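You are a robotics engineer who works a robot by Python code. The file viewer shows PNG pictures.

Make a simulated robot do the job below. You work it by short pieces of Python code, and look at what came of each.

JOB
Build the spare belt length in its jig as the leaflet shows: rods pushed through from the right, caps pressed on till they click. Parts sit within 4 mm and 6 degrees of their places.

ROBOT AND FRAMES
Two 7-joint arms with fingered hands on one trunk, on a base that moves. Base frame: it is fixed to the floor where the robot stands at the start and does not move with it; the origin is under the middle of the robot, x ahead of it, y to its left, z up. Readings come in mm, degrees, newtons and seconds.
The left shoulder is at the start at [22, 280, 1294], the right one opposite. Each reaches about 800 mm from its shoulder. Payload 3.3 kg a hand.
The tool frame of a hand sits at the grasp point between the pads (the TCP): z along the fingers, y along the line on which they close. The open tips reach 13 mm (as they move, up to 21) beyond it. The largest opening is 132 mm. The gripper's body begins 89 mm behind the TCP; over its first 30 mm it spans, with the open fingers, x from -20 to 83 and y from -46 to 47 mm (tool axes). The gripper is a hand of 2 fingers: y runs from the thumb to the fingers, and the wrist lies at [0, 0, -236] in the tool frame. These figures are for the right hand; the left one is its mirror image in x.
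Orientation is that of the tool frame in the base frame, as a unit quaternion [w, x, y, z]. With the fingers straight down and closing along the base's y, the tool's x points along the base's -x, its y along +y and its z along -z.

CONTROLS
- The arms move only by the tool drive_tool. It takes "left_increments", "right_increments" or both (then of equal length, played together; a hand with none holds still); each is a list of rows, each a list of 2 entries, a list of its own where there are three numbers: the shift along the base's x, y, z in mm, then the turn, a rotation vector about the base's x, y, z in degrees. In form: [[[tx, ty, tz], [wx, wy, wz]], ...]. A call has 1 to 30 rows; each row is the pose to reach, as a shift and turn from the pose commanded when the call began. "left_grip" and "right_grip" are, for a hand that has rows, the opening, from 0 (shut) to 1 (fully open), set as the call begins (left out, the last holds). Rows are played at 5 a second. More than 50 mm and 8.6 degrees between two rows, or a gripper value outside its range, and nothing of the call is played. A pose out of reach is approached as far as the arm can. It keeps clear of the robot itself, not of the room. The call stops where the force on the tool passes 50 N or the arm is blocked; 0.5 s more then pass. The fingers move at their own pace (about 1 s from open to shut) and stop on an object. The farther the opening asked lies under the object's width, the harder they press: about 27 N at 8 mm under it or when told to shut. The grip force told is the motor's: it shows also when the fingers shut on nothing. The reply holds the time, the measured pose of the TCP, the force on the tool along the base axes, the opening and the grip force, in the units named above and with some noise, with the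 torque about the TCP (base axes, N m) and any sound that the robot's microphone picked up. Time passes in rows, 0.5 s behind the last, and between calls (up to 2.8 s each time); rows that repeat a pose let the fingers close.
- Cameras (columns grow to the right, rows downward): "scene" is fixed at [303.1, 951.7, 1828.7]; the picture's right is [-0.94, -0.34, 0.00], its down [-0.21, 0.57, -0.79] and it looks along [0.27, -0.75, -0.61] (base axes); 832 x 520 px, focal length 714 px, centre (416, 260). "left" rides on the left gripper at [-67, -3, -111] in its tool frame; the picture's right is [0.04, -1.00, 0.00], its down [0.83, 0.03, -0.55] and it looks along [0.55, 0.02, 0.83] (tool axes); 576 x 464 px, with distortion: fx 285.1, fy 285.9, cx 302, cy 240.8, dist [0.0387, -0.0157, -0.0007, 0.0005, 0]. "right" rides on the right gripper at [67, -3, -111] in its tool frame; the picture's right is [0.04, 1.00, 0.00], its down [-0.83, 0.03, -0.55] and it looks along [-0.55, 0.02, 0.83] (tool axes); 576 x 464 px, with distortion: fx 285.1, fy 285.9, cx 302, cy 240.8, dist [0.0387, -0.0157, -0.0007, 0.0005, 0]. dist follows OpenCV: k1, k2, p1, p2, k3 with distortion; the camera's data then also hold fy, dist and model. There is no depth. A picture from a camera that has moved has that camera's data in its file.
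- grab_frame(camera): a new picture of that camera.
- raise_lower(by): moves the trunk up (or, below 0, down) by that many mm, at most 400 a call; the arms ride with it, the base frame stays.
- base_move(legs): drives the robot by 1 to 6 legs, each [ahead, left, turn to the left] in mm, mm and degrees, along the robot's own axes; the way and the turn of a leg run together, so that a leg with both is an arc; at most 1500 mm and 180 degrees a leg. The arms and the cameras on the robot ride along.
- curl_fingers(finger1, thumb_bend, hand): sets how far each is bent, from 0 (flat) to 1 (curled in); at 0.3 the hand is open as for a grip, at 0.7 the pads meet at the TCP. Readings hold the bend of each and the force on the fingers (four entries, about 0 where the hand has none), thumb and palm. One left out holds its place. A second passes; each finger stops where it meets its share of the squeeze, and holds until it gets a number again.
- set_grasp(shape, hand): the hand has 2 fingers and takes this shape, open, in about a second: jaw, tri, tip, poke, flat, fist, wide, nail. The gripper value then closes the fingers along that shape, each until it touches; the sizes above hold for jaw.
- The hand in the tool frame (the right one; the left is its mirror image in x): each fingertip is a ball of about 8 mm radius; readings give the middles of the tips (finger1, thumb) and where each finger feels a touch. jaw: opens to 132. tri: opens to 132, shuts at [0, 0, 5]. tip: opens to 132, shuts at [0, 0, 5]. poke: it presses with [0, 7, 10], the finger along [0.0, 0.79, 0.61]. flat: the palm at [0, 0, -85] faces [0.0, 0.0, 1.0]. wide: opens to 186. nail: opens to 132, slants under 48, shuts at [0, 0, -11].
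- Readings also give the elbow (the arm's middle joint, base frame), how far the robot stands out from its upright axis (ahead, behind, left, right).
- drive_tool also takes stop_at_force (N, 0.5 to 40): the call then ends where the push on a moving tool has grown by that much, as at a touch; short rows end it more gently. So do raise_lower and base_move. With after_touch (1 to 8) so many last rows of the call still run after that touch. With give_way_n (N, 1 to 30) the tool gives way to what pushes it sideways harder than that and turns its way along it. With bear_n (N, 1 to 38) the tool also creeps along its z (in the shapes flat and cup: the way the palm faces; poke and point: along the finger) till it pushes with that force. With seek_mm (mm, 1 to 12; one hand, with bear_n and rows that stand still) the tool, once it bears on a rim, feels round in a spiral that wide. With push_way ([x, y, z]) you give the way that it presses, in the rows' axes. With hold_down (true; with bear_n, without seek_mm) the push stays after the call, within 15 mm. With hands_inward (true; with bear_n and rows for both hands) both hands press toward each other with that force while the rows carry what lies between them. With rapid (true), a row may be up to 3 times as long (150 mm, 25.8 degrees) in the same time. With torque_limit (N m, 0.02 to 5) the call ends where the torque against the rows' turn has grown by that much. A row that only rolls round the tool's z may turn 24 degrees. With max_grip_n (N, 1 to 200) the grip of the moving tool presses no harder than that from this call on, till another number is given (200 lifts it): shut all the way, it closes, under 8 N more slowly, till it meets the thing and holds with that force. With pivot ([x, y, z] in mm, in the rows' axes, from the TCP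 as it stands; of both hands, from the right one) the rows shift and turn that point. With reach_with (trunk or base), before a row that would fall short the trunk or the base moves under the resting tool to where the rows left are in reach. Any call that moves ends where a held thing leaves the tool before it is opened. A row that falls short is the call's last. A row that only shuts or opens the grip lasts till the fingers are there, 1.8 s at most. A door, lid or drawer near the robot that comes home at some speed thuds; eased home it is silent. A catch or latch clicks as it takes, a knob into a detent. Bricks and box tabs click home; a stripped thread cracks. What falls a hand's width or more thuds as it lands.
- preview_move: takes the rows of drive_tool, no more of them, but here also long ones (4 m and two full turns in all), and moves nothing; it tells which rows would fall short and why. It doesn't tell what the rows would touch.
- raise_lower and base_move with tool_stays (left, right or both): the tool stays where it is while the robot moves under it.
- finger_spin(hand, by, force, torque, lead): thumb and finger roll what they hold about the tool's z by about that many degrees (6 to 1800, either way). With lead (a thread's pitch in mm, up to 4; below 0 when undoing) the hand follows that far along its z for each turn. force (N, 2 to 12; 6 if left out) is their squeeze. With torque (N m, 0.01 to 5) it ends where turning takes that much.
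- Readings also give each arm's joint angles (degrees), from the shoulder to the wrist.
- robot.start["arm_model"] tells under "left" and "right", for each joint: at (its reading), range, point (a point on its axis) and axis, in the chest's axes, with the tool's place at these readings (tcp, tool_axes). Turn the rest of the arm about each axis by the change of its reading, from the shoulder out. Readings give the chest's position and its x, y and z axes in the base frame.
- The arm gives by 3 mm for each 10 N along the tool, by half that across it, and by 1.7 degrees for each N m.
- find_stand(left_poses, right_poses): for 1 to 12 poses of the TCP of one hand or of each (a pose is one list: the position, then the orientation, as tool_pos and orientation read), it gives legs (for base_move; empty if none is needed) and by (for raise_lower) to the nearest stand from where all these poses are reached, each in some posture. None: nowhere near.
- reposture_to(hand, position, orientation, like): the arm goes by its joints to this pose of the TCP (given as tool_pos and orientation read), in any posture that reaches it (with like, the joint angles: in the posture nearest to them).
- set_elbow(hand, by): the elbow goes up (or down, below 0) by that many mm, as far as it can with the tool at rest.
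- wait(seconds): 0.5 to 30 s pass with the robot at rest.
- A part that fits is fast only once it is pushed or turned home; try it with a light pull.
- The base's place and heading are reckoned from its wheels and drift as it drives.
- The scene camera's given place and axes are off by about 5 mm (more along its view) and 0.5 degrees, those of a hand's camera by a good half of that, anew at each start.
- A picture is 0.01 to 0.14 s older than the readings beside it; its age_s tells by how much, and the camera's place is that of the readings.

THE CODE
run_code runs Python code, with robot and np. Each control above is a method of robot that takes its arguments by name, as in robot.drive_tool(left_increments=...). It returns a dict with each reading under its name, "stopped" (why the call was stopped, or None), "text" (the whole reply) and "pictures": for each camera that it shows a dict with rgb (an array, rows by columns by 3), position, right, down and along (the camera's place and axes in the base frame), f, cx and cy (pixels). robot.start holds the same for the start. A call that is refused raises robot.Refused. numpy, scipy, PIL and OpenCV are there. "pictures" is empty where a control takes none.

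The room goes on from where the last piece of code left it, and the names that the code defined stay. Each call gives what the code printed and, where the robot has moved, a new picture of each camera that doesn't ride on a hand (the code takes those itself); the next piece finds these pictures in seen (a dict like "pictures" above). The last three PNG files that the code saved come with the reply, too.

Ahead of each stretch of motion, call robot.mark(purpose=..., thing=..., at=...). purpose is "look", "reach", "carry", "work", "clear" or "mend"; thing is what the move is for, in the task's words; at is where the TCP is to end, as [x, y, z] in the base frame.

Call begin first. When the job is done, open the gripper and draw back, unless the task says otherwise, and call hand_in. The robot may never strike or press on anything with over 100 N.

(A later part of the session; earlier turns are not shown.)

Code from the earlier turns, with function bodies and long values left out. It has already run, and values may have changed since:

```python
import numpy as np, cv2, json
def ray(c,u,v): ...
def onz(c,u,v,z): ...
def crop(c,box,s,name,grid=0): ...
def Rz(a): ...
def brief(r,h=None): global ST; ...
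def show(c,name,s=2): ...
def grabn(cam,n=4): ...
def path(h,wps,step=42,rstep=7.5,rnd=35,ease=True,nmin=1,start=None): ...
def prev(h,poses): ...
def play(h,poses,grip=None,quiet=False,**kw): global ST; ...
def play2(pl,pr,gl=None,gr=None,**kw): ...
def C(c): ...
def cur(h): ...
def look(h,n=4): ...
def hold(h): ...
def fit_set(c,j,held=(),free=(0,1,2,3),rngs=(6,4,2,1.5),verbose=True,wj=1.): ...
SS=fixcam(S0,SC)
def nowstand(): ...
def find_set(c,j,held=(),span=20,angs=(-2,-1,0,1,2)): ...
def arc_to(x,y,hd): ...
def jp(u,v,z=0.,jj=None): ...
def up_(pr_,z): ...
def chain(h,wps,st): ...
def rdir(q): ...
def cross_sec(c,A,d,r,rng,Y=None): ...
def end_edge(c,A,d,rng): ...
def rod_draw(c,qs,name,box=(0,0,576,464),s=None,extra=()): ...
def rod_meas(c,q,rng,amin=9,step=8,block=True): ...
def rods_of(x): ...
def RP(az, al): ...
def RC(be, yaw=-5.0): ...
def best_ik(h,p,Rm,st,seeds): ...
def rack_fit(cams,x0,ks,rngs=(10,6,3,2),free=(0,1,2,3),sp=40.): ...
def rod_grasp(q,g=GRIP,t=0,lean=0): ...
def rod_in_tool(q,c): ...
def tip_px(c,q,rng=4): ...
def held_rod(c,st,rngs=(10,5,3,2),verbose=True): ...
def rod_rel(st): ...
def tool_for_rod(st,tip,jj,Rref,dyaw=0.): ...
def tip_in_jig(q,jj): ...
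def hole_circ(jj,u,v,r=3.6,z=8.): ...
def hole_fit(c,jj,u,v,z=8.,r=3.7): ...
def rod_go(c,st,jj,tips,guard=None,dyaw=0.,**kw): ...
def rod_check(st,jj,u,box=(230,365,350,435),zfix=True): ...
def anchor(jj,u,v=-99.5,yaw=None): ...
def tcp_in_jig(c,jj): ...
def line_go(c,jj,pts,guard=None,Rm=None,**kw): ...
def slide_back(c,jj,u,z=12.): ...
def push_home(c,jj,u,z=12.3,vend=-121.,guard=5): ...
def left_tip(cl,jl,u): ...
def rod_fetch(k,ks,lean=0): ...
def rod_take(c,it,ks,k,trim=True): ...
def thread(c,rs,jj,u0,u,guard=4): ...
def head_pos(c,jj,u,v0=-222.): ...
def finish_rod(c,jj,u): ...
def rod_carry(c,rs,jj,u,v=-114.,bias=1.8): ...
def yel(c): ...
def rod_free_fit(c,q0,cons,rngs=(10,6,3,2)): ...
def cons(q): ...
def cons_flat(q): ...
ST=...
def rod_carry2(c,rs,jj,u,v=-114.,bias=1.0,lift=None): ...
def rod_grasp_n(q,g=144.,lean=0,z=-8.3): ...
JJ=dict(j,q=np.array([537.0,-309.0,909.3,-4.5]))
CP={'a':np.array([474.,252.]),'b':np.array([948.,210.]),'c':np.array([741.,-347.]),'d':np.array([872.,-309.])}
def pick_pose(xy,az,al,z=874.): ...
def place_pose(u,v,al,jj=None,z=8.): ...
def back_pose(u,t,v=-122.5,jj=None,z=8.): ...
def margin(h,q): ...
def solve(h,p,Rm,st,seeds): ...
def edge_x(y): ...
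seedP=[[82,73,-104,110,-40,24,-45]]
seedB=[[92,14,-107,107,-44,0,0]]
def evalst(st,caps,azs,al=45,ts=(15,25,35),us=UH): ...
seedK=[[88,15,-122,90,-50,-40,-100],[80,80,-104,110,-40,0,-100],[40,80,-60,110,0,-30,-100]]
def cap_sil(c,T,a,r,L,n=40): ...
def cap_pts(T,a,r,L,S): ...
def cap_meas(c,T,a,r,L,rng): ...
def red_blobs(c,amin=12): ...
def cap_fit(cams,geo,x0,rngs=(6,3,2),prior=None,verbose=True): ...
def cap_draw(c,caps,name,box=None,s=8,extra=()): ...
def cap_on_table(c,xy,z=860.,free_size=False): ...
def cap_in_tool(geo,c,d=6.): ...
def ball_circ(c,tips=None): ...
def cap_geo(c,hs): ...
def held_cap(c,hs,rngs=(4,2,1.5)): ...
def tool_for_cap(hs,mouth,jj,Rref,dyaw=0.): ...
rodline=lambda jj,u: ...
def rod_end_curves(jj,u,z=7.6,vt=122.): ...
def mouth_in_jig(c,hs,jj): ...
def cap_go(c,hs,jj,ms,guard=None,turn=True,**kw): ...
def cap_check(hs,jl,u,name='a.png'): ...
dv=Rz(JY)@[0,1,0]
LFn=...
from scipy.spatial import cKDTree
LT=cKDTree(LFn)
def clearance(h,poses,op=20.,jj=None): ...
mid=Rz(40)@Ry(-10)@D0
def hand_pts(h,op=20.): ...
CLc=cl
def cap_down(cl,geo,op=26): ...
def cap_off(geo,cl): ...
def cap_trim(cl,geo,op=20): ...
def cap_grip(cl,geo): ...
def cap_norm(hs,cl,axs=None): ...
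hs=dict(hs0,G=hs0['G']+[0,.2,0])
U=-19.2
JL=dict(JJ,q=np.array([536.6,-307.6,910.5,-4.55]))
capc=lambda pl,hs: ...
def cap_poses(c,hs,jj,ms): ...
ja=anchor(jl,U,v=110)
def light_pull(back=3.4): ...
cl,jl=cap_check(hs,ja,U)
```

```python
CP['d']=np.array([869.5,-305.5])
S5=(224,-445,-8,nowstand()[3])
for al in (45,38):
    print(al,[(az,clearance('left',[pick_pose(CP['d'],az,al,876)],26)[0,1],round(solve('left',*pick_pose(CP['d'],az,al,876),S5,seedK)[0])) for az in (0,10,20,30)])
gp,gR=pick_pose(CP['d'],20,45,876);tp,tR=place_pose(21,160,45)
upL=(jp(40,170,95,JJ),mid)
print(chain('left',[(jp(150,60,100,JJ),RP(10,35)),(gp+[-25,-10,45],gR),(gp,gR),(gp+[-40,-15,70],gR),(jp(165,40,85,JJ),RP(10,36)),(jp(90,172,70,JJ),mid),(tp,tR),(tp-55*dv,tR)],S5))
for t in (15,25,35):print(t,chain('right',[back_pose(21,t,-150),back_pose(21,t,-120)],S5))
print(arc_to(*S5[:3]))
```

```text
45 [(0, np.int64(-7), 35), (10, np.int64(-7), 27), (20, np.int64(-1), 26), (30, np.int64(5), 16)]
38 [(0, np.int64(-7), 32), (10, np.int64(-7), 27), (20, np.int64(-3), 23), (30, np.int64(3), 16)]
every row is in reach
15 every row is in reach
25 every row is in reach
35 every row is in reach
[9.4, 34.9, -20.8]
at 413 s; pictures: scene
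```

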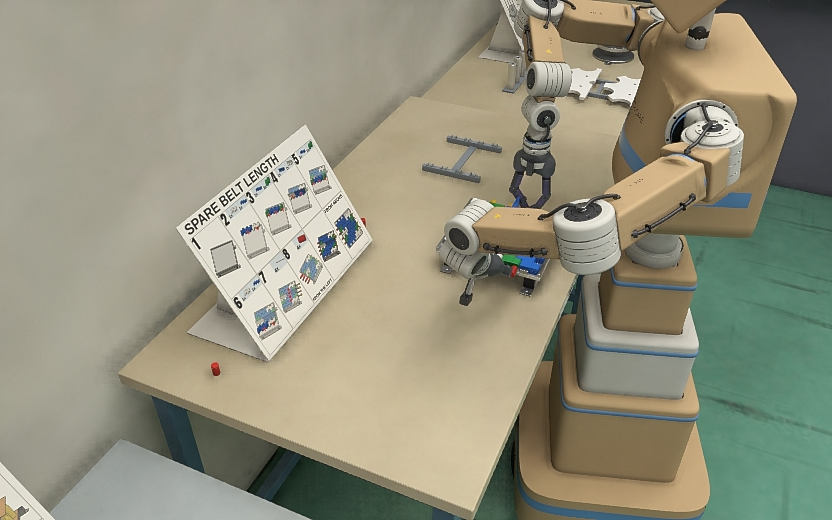

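```python
cc=C(CLc);crop(CLc,(0,0,220,220),5,'a.png',grid=20)
A_=onz(cc,131.5,169.5,860);B_=onz(cc,90.6,1,860);n_=np.cross(B_-A_,[0,0,1]);n_/=np.linalg.norm(n_)
for uv in ((0,10),(60,84)):
    o,d=ray(cc,*uv);print(o+d*((A_-o)@n_)/(d@n_))
print(A_,B_,np.degrees(np.arctan2((B_-A_)[1],(B_-A_)[0])),cc['position'])
sc=dict(SS,rgb=grabn('scene',4)['rgb']);crop(sc,(280,110,400,260),7,'b.png',grid=20)
print('scene corner',onz(sc,372.5,240,860),'left corner',onz(sc,268,361,860),'cap c', onz(sc,422,229.5,860))
```

```text
[ 870.71 -262.12  936.94]
[ 855.39 -260.78  909.5 ]
[ 828.64 -258.46  860.  ] [ 962.62 -270.11  860.  ] -4.970107524197134 [ 714.19 -341.26 1043.42]
scene corner [ 837.35 -266.6   860.  ] left corner [877.26 154.14 860.  ] cap c [ 743.5  -343.45  860.  ]
at 413 s; pictures: a.png, b.png
```

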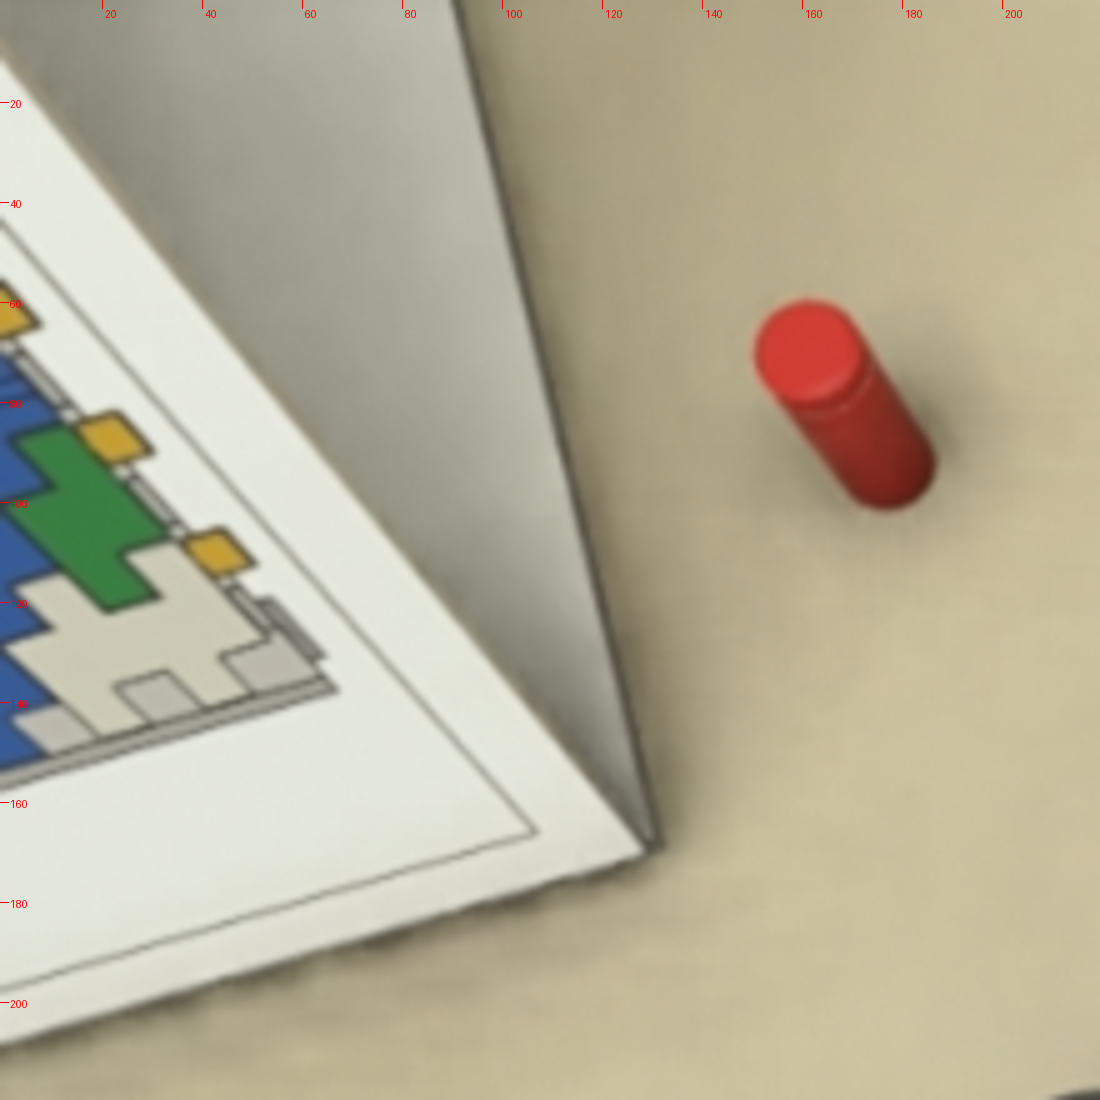

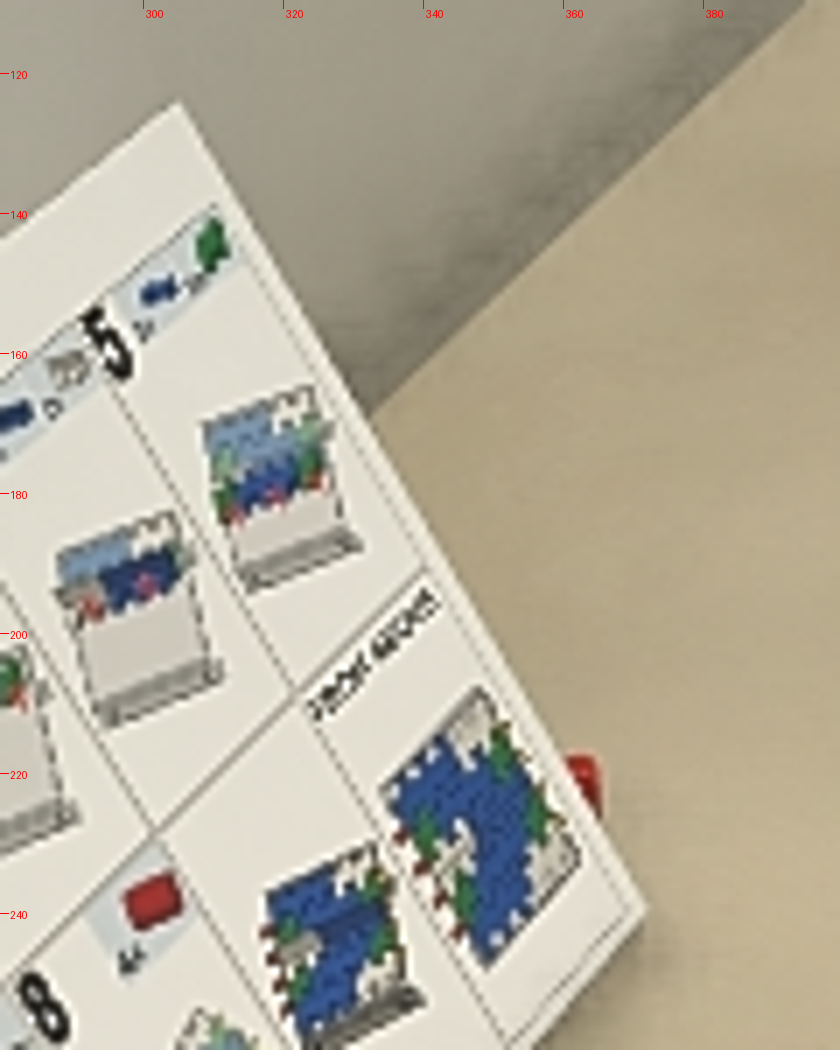

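```python
def set_leaf(BR,yaw=-5.):
    global LFn,LT
    ex=Rz(yaw)@[1,0,0];ey=Rz(yaw)@[0,1,0]
    LFn=np.array([np.r_[BR[:2],860.]+ey*a+(ex*.55+[0,0,1])*b for a in np.linspace(0,421,141) for b in np.linspace(0,263,100)]);LT=cKDTree(LFn)
set_leaf(np.array([827.5,-259.8]))
for S in [(224,-445,-8,S5[3]),(222,-470,-10,S5[3]),(222,-470,-14,S5[3])]:
  for al in (45,):
    print(S,al,[(az,int(clearance('left',[pick_pose(CP['d'],az,al,876)],24)[0,1]),round(solve('left',*pick_pose(CP['d'],az,al,876),S,seedK)[0])) for az in (10,20,30,35,40)],[round(solve('left',*place_pose(21,v,al),S,seedP)[0]) for v in (114,170)],[round(solve('right',*back_pose(21,t),S,seedB)[0]) for t in (15,25,35)])
    for az in (30,35):
        gp,gR=pick_pose(CP['d'],az,45,876)
        print('  ',az,chain('left',[(jp(150,60,100,JJ),RP(10,35)),(gp+[-25,-20,45],gR),(gp,gR),(gp+[-40,-25,70],gR),(jp(165,40,85,JJ),RP(10,36)),(jp(90,172,70,JJ),mid),(tp,tR),(tp-55*dv,tR)],S))
    print('  ',[chain('right',[back_pose(21,t,-150),back_pose(21,t,-120)],S) for t in (25,35)])
```

```text
(224, -445, -8, -49.899999999999864) 45 [(10, 3, 27), (20, 6, 26), (30, 11, 16), (35, 14, 9), (40, 17, 9)] [41, 34] [9, 19, 28]
   30 every row is in reach
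   35 every row is in reach
   ['every row is in reach', 'every row is in reach']
(222, -470, -10, -49.899999999999864) 45 [(10, 3, 35), (20, 6, 33), (30, 11, 25), (35, 14, 20), (40, 17, 16)] [39, 31] [-3, 12, 21]
   30 every row is in reach
   35 every row is in reach
   ['every row is in reach', 'every row is in reach']
(222, -470, -14, -49.899999999999864) 45 [(10, 3, 33), (20, 6, 28), (30, 11, 22), (35, 14, 27), (40, 17, 24)] [39, 31] [-25, 9, 16]
   30 every row is in reach
   35 every row is in reach
   ['every row is in reach', 'every row is in reach']
at 413 s; pictures: scene
```

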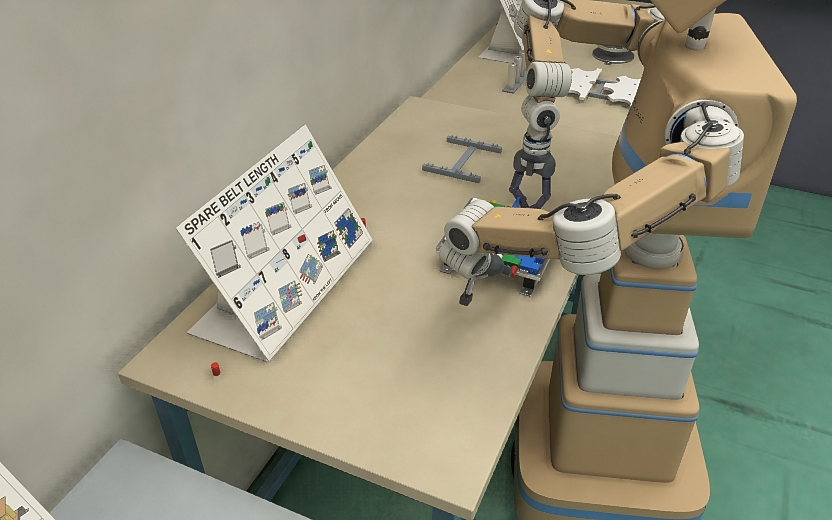

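```python
S5=(222,-465,-10,S5[3])
p0,R0_=cur('left')
robot.mark(purpose='clear',thing='red cap',at=jp(5,172,95,JJ).tolist())
r=play('left',hold('left'),grip=21/132);print(ST['left_finger forces'],ST['left_fingertips'])
p0,R0_=cur('left');pr0,Rr0=cur('right')
pl=path('left',[(p0+26*dv+[0,0,17],R0_),(jp(5,172,95,JJ),mid)],rnd=25,step=40);cz=clearance('left',pl,22);print(len(pl),cz.T[0],prev('left',pl).split('\n')[0])
if cz[:,0].min()>0 and ST['left_fingertips'][0][1]>16 and ST['left_fingertips'][1][1]<-16:
    r=play2(pl,[(pr0-dv*d,Rr0) for d in (4,10,15,18)])
    cl=look('left');show(cl,'a.png',1.5)
    gp,gR=pick_pose(CP['d'],32,45,876)
    robot.mark(purpose='reach',thing='red cap',at=gp.tolist())
    r=robot.base_move(legs=[arc_to(*S5[:3])]);brief(r)
    cl=look('left');show(cl,'b.png',1.5)
```

```text
stopped=None t=414.0 base=[216.1, -480.0, 12.8]
 left: pos=[529.0, -183.2, 919.5] q=[-0.299, -0.62, 0.671, -0.277] F=[0.6, 0.5, -0.7] M=[-0.03, 0.04, 0.0] w=22.4 gf=0.0 j=[81.3, 48.9, -97.7, 82.2, -58.5, 41.4, -68.8]
[0.8, 0.0, 0.1, 0.1, 0.0, 0.0] [[0.0, 20.7, 5.0], [0.0, -19.3, 5.2]]
12 [ 3 17 22 28 34 40 46 51 55 60 64 67] every row is in reach
stopped=None t=417.0 base=[216.1, -480.0, 12.8]
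 left: pos=[552.8, -139.2, 1004.1] q=[0.08, -0.342, 0.936, 0.03] F=[0.8, 0.7, 0.8] M=[0.05, -0.03, 0.02] w=21.7 gf=0.1 j=[120.4, 29.1, -117.8, 112.0, -71.9, 9.5, -73.5]
 right: pos=[504.5, -444.3, 920.5] q=[0.005, -0.68, 0.733, 0.007] F=[-0.1, 0.7, 0.2] M=[0.0, 0.0, 0.0] w=0.0 gf=6.4 j=[102.3, -4.6, -106.8, 106.0, -69.0, 5.5, 37.5]
stopped=None t=418.8 base=[223.9, -459.4, -11.1]
 left: pos=[668.5, -288.0, 1003.6] q=[0.086, -0.14, 0.986, 0.012] F=[0.9, -0.1, 1.0] M=[-0.02, 0.0, 0.0] w=21.7 gf=0.0 j=[120.3, 29.1, -117.8, 112.1, -71.9, 9.5, -73.4]
 right: pos=[499.3, -549.1, 921.4] q=[0.006, -0.513, 0.859, 0.006] F=[-0.4, 0.5, 0.1] M=[0.0, 0.0, 0.01] w=0.0 gf=5.4 j=[102.3, -4.6, -106.8, 106.1, -69.0, 5.5, 37.5]
at 419 s; pictures: scene, a.png, b.png
```

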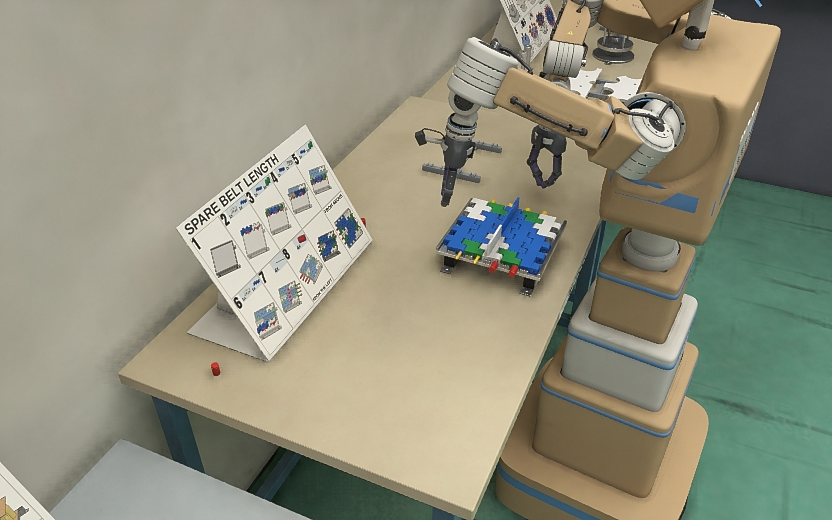

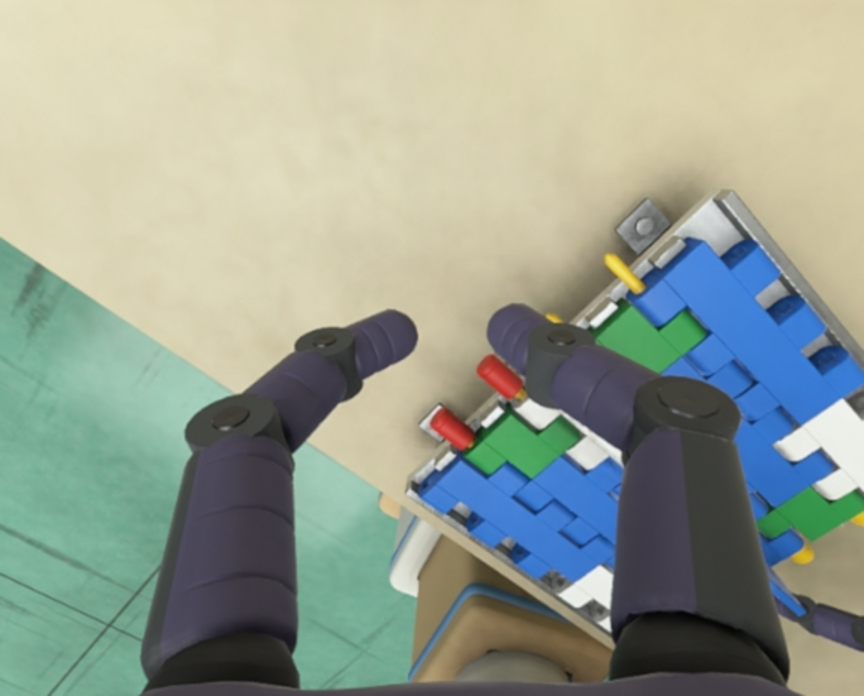

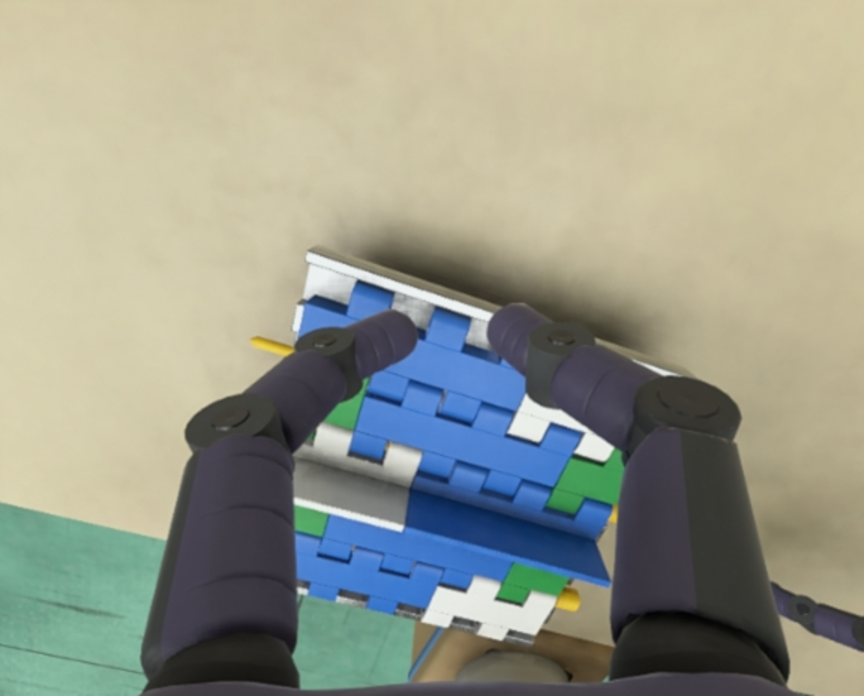

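```python
Jold=dict(JL)
jl=find_set(C(cl),dict(JL),span=12);jl=fit_set(C(cl),jl,rngs=(3,2,1.5))
cr=look('right');jr=find_set(C(cr),dict(JJ),span=12);jr=fit_set(C(cr),jr,rngs=(3,2,1.5));show(cr,'a.png',1.5)
def remap(xy,ja_,jb_):return (Rz(jb_['q'][3]-ja_['q'][3])@(np.r_[xy[:2],0]-np.r_[ja_['q'][:2],0]))[:2]+jb_['q'][:2]
print(remap(CP['d'],Jold,jl))
```

```text
set [540.69, -313.23, 910.74, -5.93] ([(51, 68), (116, 122), (32, 33), (26, 26), (10, 11), (117, 120), (52, 52), (75, 77), (4, 5), (21, 24), (61, 67), (53, 57), (74, 76)], 0.57)
set [540.54, -313.12, 910.57, -6.0] ([(51, 68), (114, 122), (32, 33), (26, 26), (10, 11), (117, 120), (52, 52), (75, 77), (4, 5), (23, 25), (62, 67), (45, 57), (74, 76)], 0.55)
set [537.17, -316.7, 911.71, -4.82] ([(51, 61), (0, 0), (15, 18), (49, 51), (0, 0), (3, 3), (0, 0), (33, 36), (0, 0), (2, 2), (0, 0), (0, 0), (0, 0)], 0.35)
set [538.57, -314.68, 910.64, -4.89] ([(53, 61), (0, 0), (15, 18), (50, 51), (0, 0), (4, 4), (0, 0), (31, 38), (0, 0), (2, 2), (0, 0), (0, 0), (0, 0)], 0.33)
[ 873.38 -319.43]
at 419 s; pictures: a.png
```

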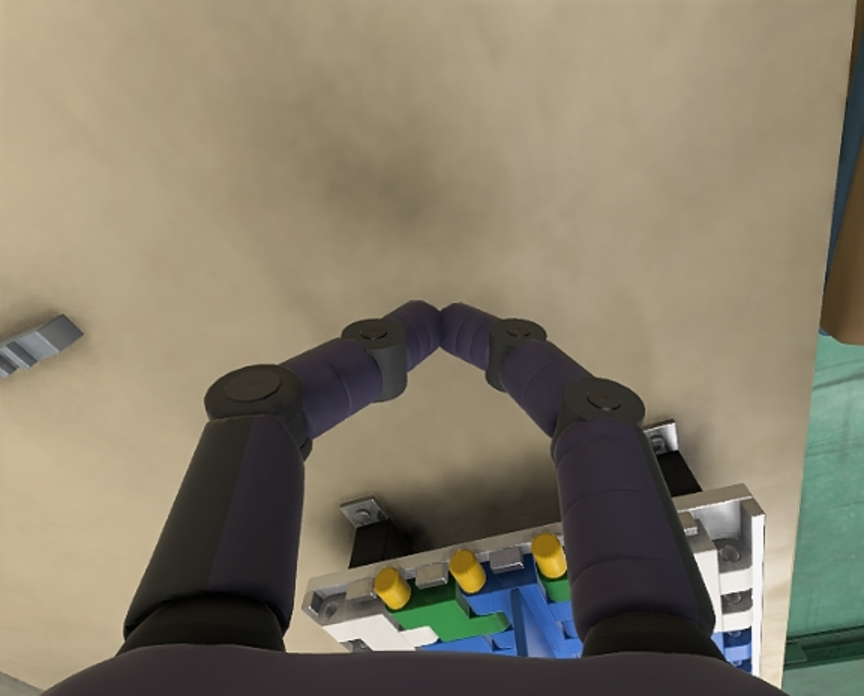

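```python
JY=-5.5;dv=Rz(JY)@[0,1,0]
JL=dict(JJ,q=np.array([539.8,-313.1,910.5,JY]));JJ=dict(JJ,q=np.array([539.3,-314.5,909.6,JY]))
CP['d']=np.array([872.3,-317.]);set_leaf(np.array([830.8,-270.8]),-6.)
AL=45;AZ=31
gp,gR=pick_pose(CP['d'],AZ,AL,876);hv=gp+Rz(AZ)@[-22,0,40]
pl=path('left',[(gp+Rz(AZ)@[-75,8,95],RP(AZ-3,40)),(hv,gR)],rnd=40,step=40);cz=clearance('left',pl+[(gp,gR)],26);print(len(pl),prev('left',pl+[(gp,gR)]).split('\n')[0]);print(cz.T)
U=21.;TB=30
bp,bR=back_pose(U,TB,-140,JJ)
pr=path('right',[(bp-14*dv,bR),(bp,bR)],rnd=20,step=30);t=prev('right',pr+[(bp+20*dv,bR)]).split('\n')[0];print(len(pr),t,clearance('right',pr,0).T[0])
if 'every row' in t and cz[:-1,:2].min()>12:
    r=play2(pl,pr,gl=26/132)
    cl=look('left');x,geo=cap_on_table(cl,CP['d']);cap_draw(C(cl),[geo],'a.png');show(cl,'b.png',1.5);print(cap_in_tool(geo,cl))
    cr=look('right');show(cr,'c.png',1.5)
```

```text
8 every row is in reach
[[ 64  71  86  99 106 114 111 109  94]
 [185 161 140 119  98  71  43  32  11]
 [128 122 116 110 102  84  59  48   8]]
7 every row is in reach [85 73 61 46 31 17  5]
stopped=None t=420.9 base=[223.9, -459.4, -11.0]
 left: pos=[850.5, -329.0, 921.7] q=[0.368, -0.249, 0.89, 0.103] F=[-0.7, -0.2, 1.3] M=[-0.03, -0.02, -0.01] w=26.0 gf=0.1 j=[94.3, -5.8, -131.9, 55.1, -69.6, -17.3, -71.2]
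 right: pos=[545.2, -459.5, 920.2] q=[0.191, -0.65, 0.715, 0.176] F=[-0.1, 0.4, -0.3] M=[0.01, -0.04, -0.02] w=0.0 gf=6.1 j=[92.7, 5.5, -106.7, 100.3, -43.3, -0.5, -1.5]
cap [873.4, -313.1] [(48, 58)] 0.17
(array([11.24,  2.2 , 52.08]), array([ 0.71, -0.  ,  0.71]))
at 421 s; pictures: scene, a.png, b.png, c.png
```

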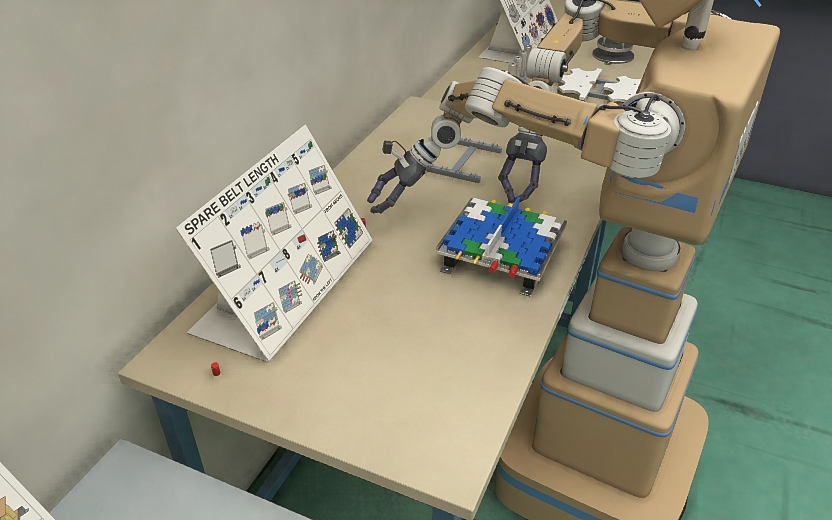

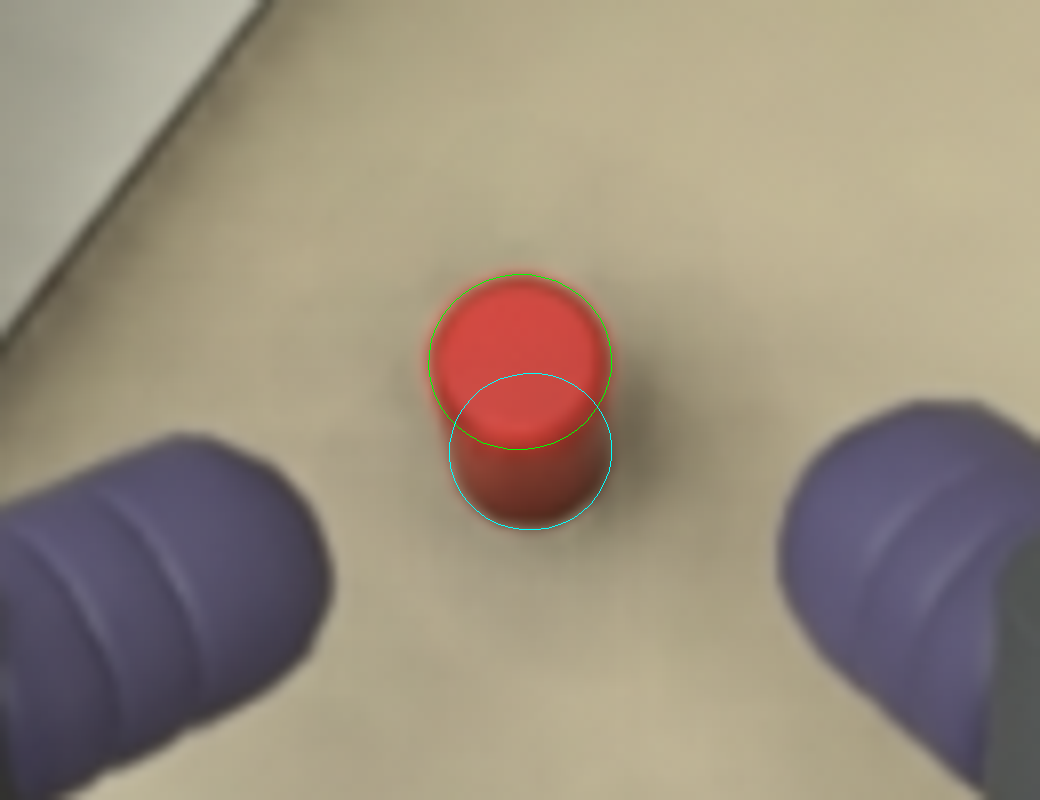

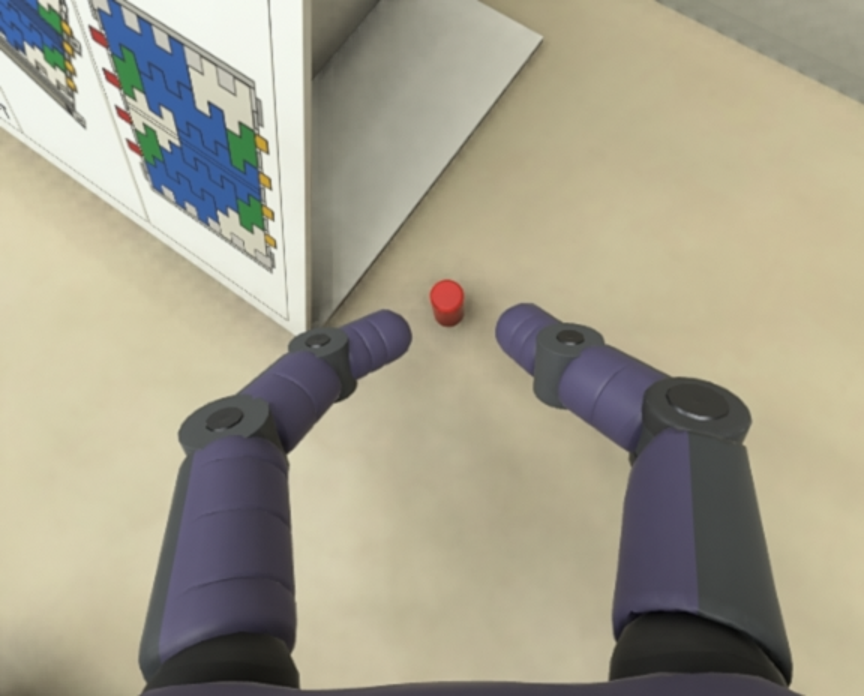

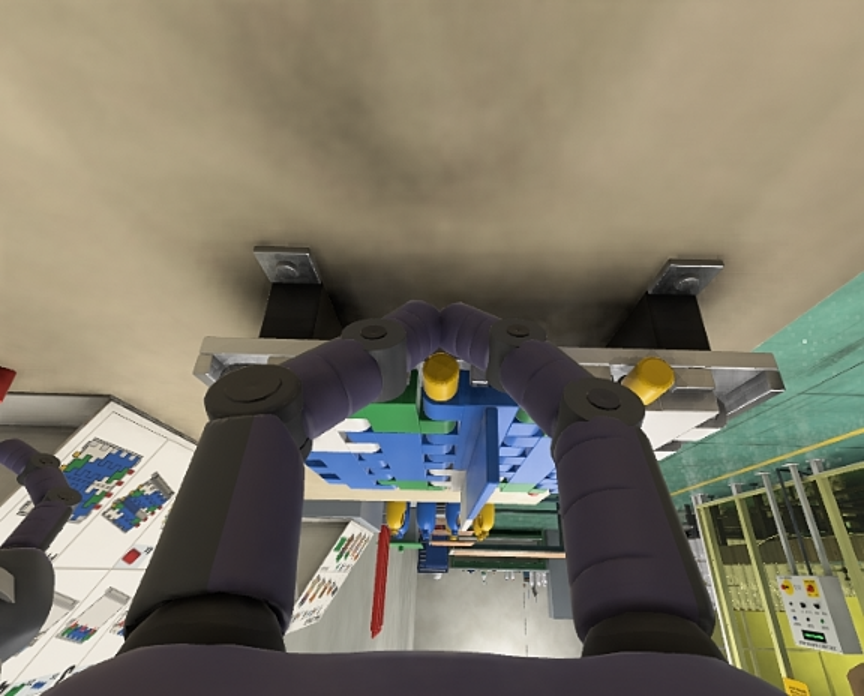

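```python
p,Rm,_=cl['tool'];p0,R0_=cur('left');G_,a_=cap_in_tool(geo,cl);dl=Rm@(G_-np.array([.3,-.5,4.3]));print('to go',dl)
hz=np.array([dl[0],dl[1],0]);lat=Rm[:,1]*(hz@Rm[:,1]);fw=hz-lat
r=play('left',[(p0+fw*f+lat*min(1,2*f)+[0,0,dl[2]*g],R0_) for f,g in ((.2,.18),(.47,.42),(.73,.68),(.9,.87),(.98,.97),(1,1))],stop_at_force=3,grip=22/132)
cl=look('left');x,geo=cap_on_table(cl,geo[0][:2]);cap_draw(C(cl),[geo],'a.png',extra=ball_circ(cl));print(cap_off(geo,cl),ST['left_finger forces']);show(cl,'b.png',1.5)
```

```text
to go [ 20.87  15.82 -41.52]
stopped=None t=424.1 base=[223.9, -459.4, -11.0]
 left: pos=[870.6, -313.9, 878.0] q=[0.37, -0.25, 0.889, 0.103] F=[-0.3, 0.1, 0.2] M=[-0.05, 0.0, 0.03] w=22.8 gf=0.2 j=[84.9, -5.2, -128.7, 39.9, -63.4, -21.1, -83.8]
cap [873.84, -312.32] [(35, 58)] 0.12
{'perp': 1.69, 'y': 0.92, 'ax': -0.26} [0.0, 0.0, 0.1, 0.0, 0.0, 0.0]
at 424 s; pictures: scene, a.png, b.png
```

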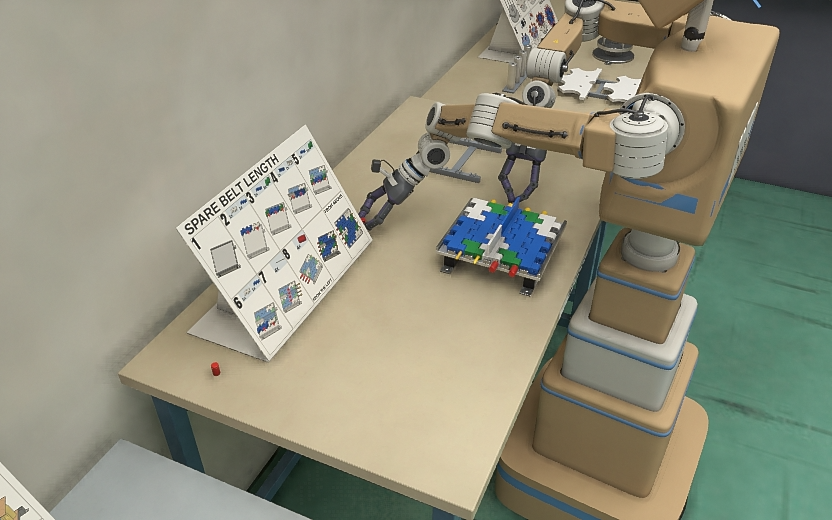

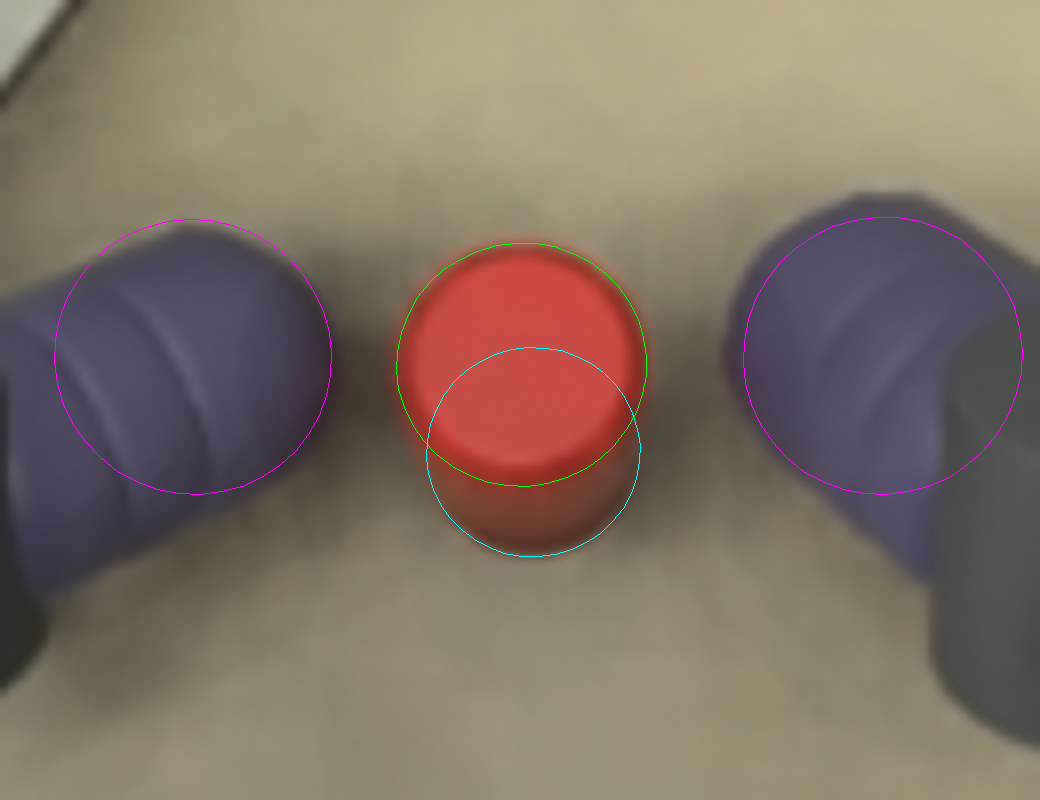

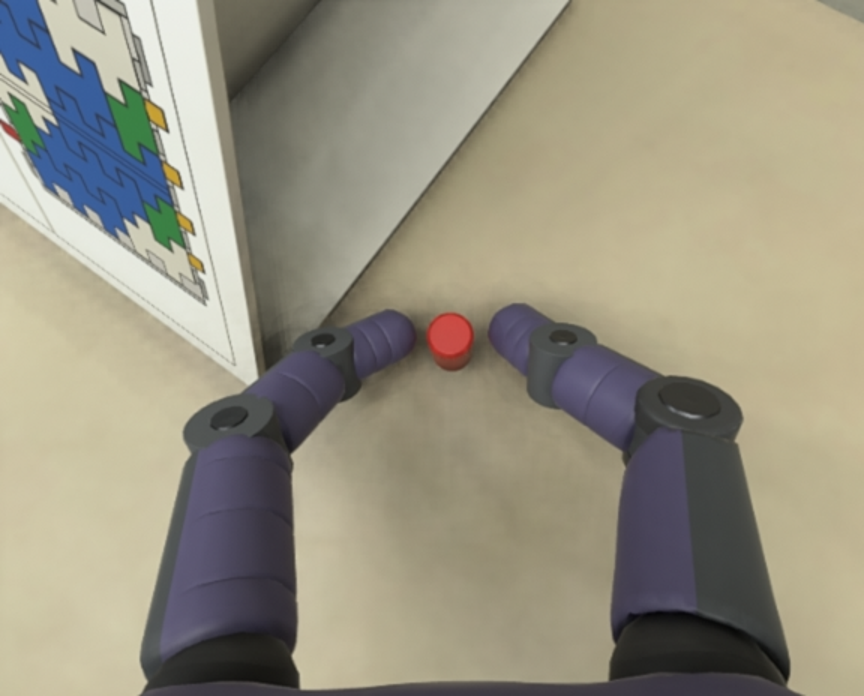

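```python
p,Rm,_=cl['tool'];p0,R0_=cur('left');ep=Rm@np.cross([0,1.,0],Rm.T@geo[1]);dl=ep*1.0;dl[2]=0
play('left',[(p0+dl,R0_)])
cl=look('left');x,geo=cap_on_table(cl,geo[0][:2]);o=cap_off(geo,cl);print(o)
if -1.0<o['perp']+.2*o['ax']<1.4 and -2.5<o['y']<2:
    cl,hs0=cap_grip(cl,geo);hs0=cap_norm(hs0,cl,-.3);print(hs0)
    p0,R0_=cur('left');tp,tR=place_pose(U,118,AL)
    if min(ST['left_finger forces'][0],ST['left_finger forces'][4])>8:
        robot.mark(purpose='carry',thing='red cap',at=tp.tolist())
        r=play('left',[(p0+Rz(AZ)@[-a,0,z],R0_) for a,z in ((1,6),(10,20),(26,40))]);print(ST['left_finger forces'],ST.get('left_touch'))
        cl=look('left');cap_draw(C(cl),[cap_geo(cl,hs0)],'b.png')
```

```text
stopped=None t=424.6 base=[223.9, -459.4, -11.0]
 left: pos=[870.7, -315.7, 878.5] q=[0.37, -0.249, 0.889, 0.103] F=[0.7, -0.3, 0.7] M=[0.0, 0.01, 0.0] w=22.8 gf=0.1 j=[85.1, -5.2, -128.5, 40.7, -63.7, -21.5, -83.3]
cap [873.47, -312.83] [(33, 58)] 0.1
{'perp': -0.4, 'y': 0.88, 'ax': -0.62}
stopped=None t=425.9 base=[223.9, -459.4, -11.0]
 left: pos=[870.6, -315.7, 878.3] q=[0.369, -0.249, 0.889, 0.103] F=[0.0, 0.0, -0.1] M=[0.03, -0.05, 0.01] w=10.7 gf=15.7 j=[85.1, -5.2, -128.5, 40.6, -63.7, -21.4, -83.3]
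[14.1, 0.0, 0.0, 0.0, 14.0, 0.0] [[-0.4, 7.4, 4.2], [0.2, -6.3, 4.2]]
cap [872.85, -312.58] [(13, 58)] 0.04
{'perp': -0.08, 'y': 1.36, 'ax': -0.84}
{'G': array([-0.37,  0.87,  4.55]), 'a': array([ 0.71, -0.  ,  0.71]), 'd': 6.0}
stopped=None t=427.1 base=[223.9, -459.4, -11.0]
 left: pos=[848.4, -327.8, 917.8] q=[0.369, -0.249, 0.89, 0.102] F=[-0.2, 0.6, 0.0] M=[0.0, 0.01, 0.01] w=10.6 gf=16.2 j=[90.3, -2.2, -120.8, 53.3, -73.4, -27.0, -77.3]
[14.6, 0.0, 0.1, 0.1, 14.5, 0.0] [[0.1, 8.5, 4.1], [-0.4, -4.7, 4.0]]
at 427 s; pictures: scene, a.png, b.png
```

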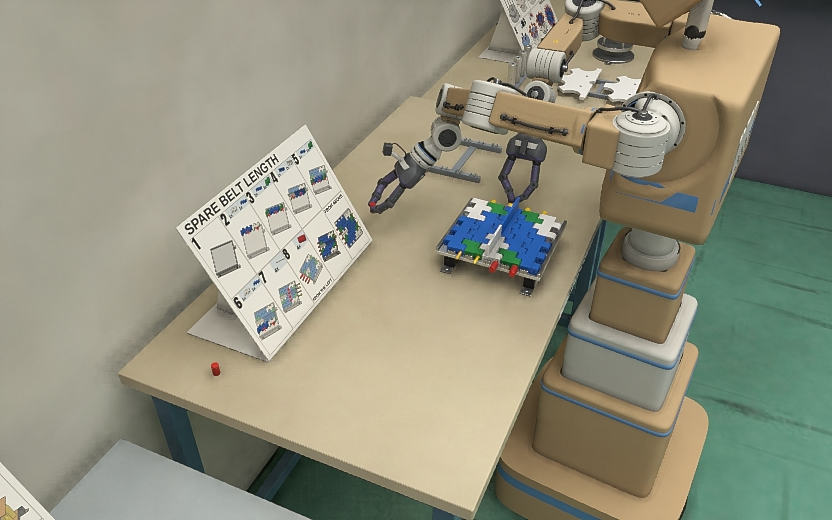

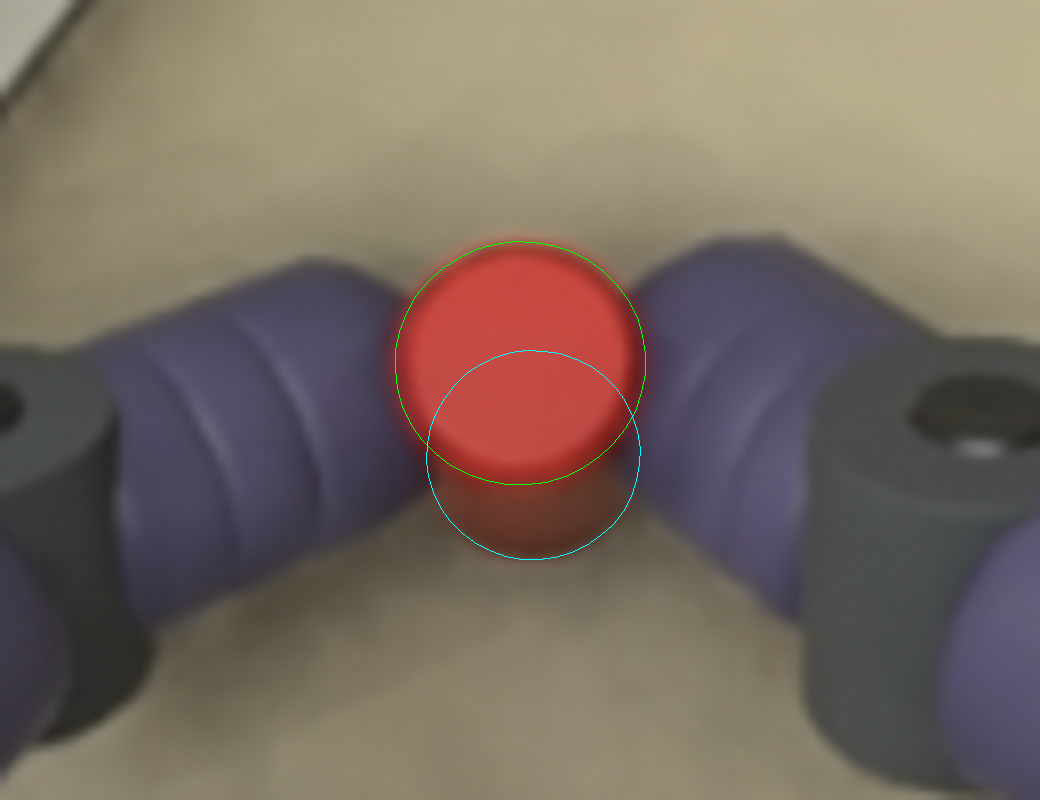

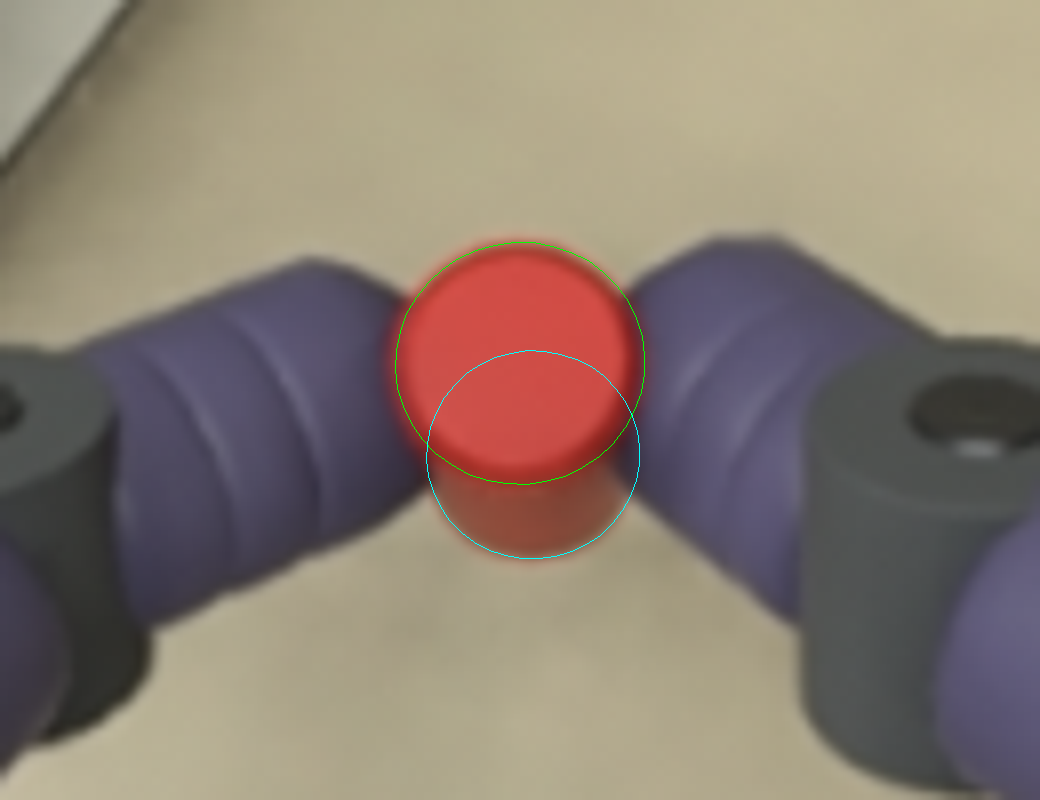

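```python
hs=dict(hs0,G=hs0['G']+[0,.15,0])
def ball_in_jig(c,jj):
    p,Rm,_=c['tool'];return Rz(-jj['q'][3])@(p+Rm@[0,-.5,4.8]-jj['q'][:3])
cr=look('right');jr=fit_set(C(cr),JJ,rngs=(6,4,2,1.5));ja=anchor(jr,U);b_=ball_in_jig(cr,ja);print(b_)
tp,tR=tool_for_cap(hs,(U,142,7.7),JL,RC(90-AL,JY));p0,R0_=cur('left')
W=[(jp(215,10,72,JJ),RP(20,36)),(jp(115,172,62,JJ),mid),(tp+24*dv+[0,0,8],tR),(tp+4*dv,tR)]
pl=path('left',W,rnd=50,step=44)+[(tp,tR)];t=prev('left',pl+[(tp-45*dv,tR)]).split('\n')[0];print(len(pl),t);cz=clearance('left',pl,10);print(cz.T[:2]);cc_=capc(pl,hs);print(cc_)
pr0,Rr0=cur('right');n=len(pl);dR=Rz(JY)@(np.array([U,-125.,7.6])-b_);print(dR)
if 'every row' in t and cz[:,:2].min()>15 and min(cc_)>8 and np.linalg.norm(dR)<22:
    pr=[(pr0+dR*np.clip((i-(n-10))/7,0,1),Rr0) for i in range(n)]
    r=play2(pl,pr);print(ST['left_finger forces'],ST.get('left_touch'))
    cl,jl=cap_check(hs,JL,U)
    cr=look('right');crop(cr,(200,170,400,330),6,'b.png');jr=fit_set(C(cr),ja,rngs=(4,2,1.5));print(ball_in_jig(cr,jr))
```

```text
set [540.13, -313.11, 909.02, -5.29] ([(22, 27), (100, 104), (27, 27), (43, 44), (33, 43), (107, 109), (57, 108), (140, 175), (39, 46), (3, 4), (63, 81), (21, 34), (0, 0)], 0.42)
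[  20.36 -142.22    6.84]
19 every row is in reach
[[103  97  89  75  59  47  48  53  55  51  48  45  43  43  44  44  43  28
   24]
 [ 47  80 113 127 141 159 179 190 194 199 203 207 211 214 217 220 226 227
  226]]
[169, 133, 99, 75, 52, 33, 28, 34, 35, 35, 35, 34, 34, 33, 32, 32, 30, 15, 11]
[ 2.28 17.08  0.76]
stopped=None t=431.7 base=[223.9, -459.4, -11.0]
 left: pos=[576.0, -153.3, 923.4] q=[-0.284, -0.623, 0.682, -0.257] F=[0.3, -0.2, 0.2] M=[-0.03, 0.0, -0.01] w=10.5 gf=15.9 j=[105.6, 86.3, -127.4, 102.6, -49.1, 37.7, -63.5]
 right: pos=[549.8, -440.0, 921.3] q=[0.19, -0.65, 0.715, 0.176] F=[-0.3, -0.5, -0.8] M=[-0.01, -0.01, -0.04] w=0.0 gf=6.0 j=[92.5, 2.4, -106.0, 97.0, -43.7, 0.3, -1.1]
[14.4, 0.1, 0.0, 0.0, 14.3, 0.0] [[0.3, 7.7, 4.4], [-0.5, -5.0, 4.1]]
jig [ 540.06 -309.66  911.15   -5.58] mouth [ 19.8  138.51   8.69   0.17   0.2 ]
set [538.81, -311.23, 909.2, -4.46] ([(36, 44), (91, 98), (22, 22), (20, 32), (34, 44), (96, 107), (56, 108), (104, 157), (39, 46), (0, 0), (48, 69), (13, 23), (9, 17)], 0.34)
[  19.56 -124.37    7.68]
at 432 s; pictures: scene, a.png, b.png
```

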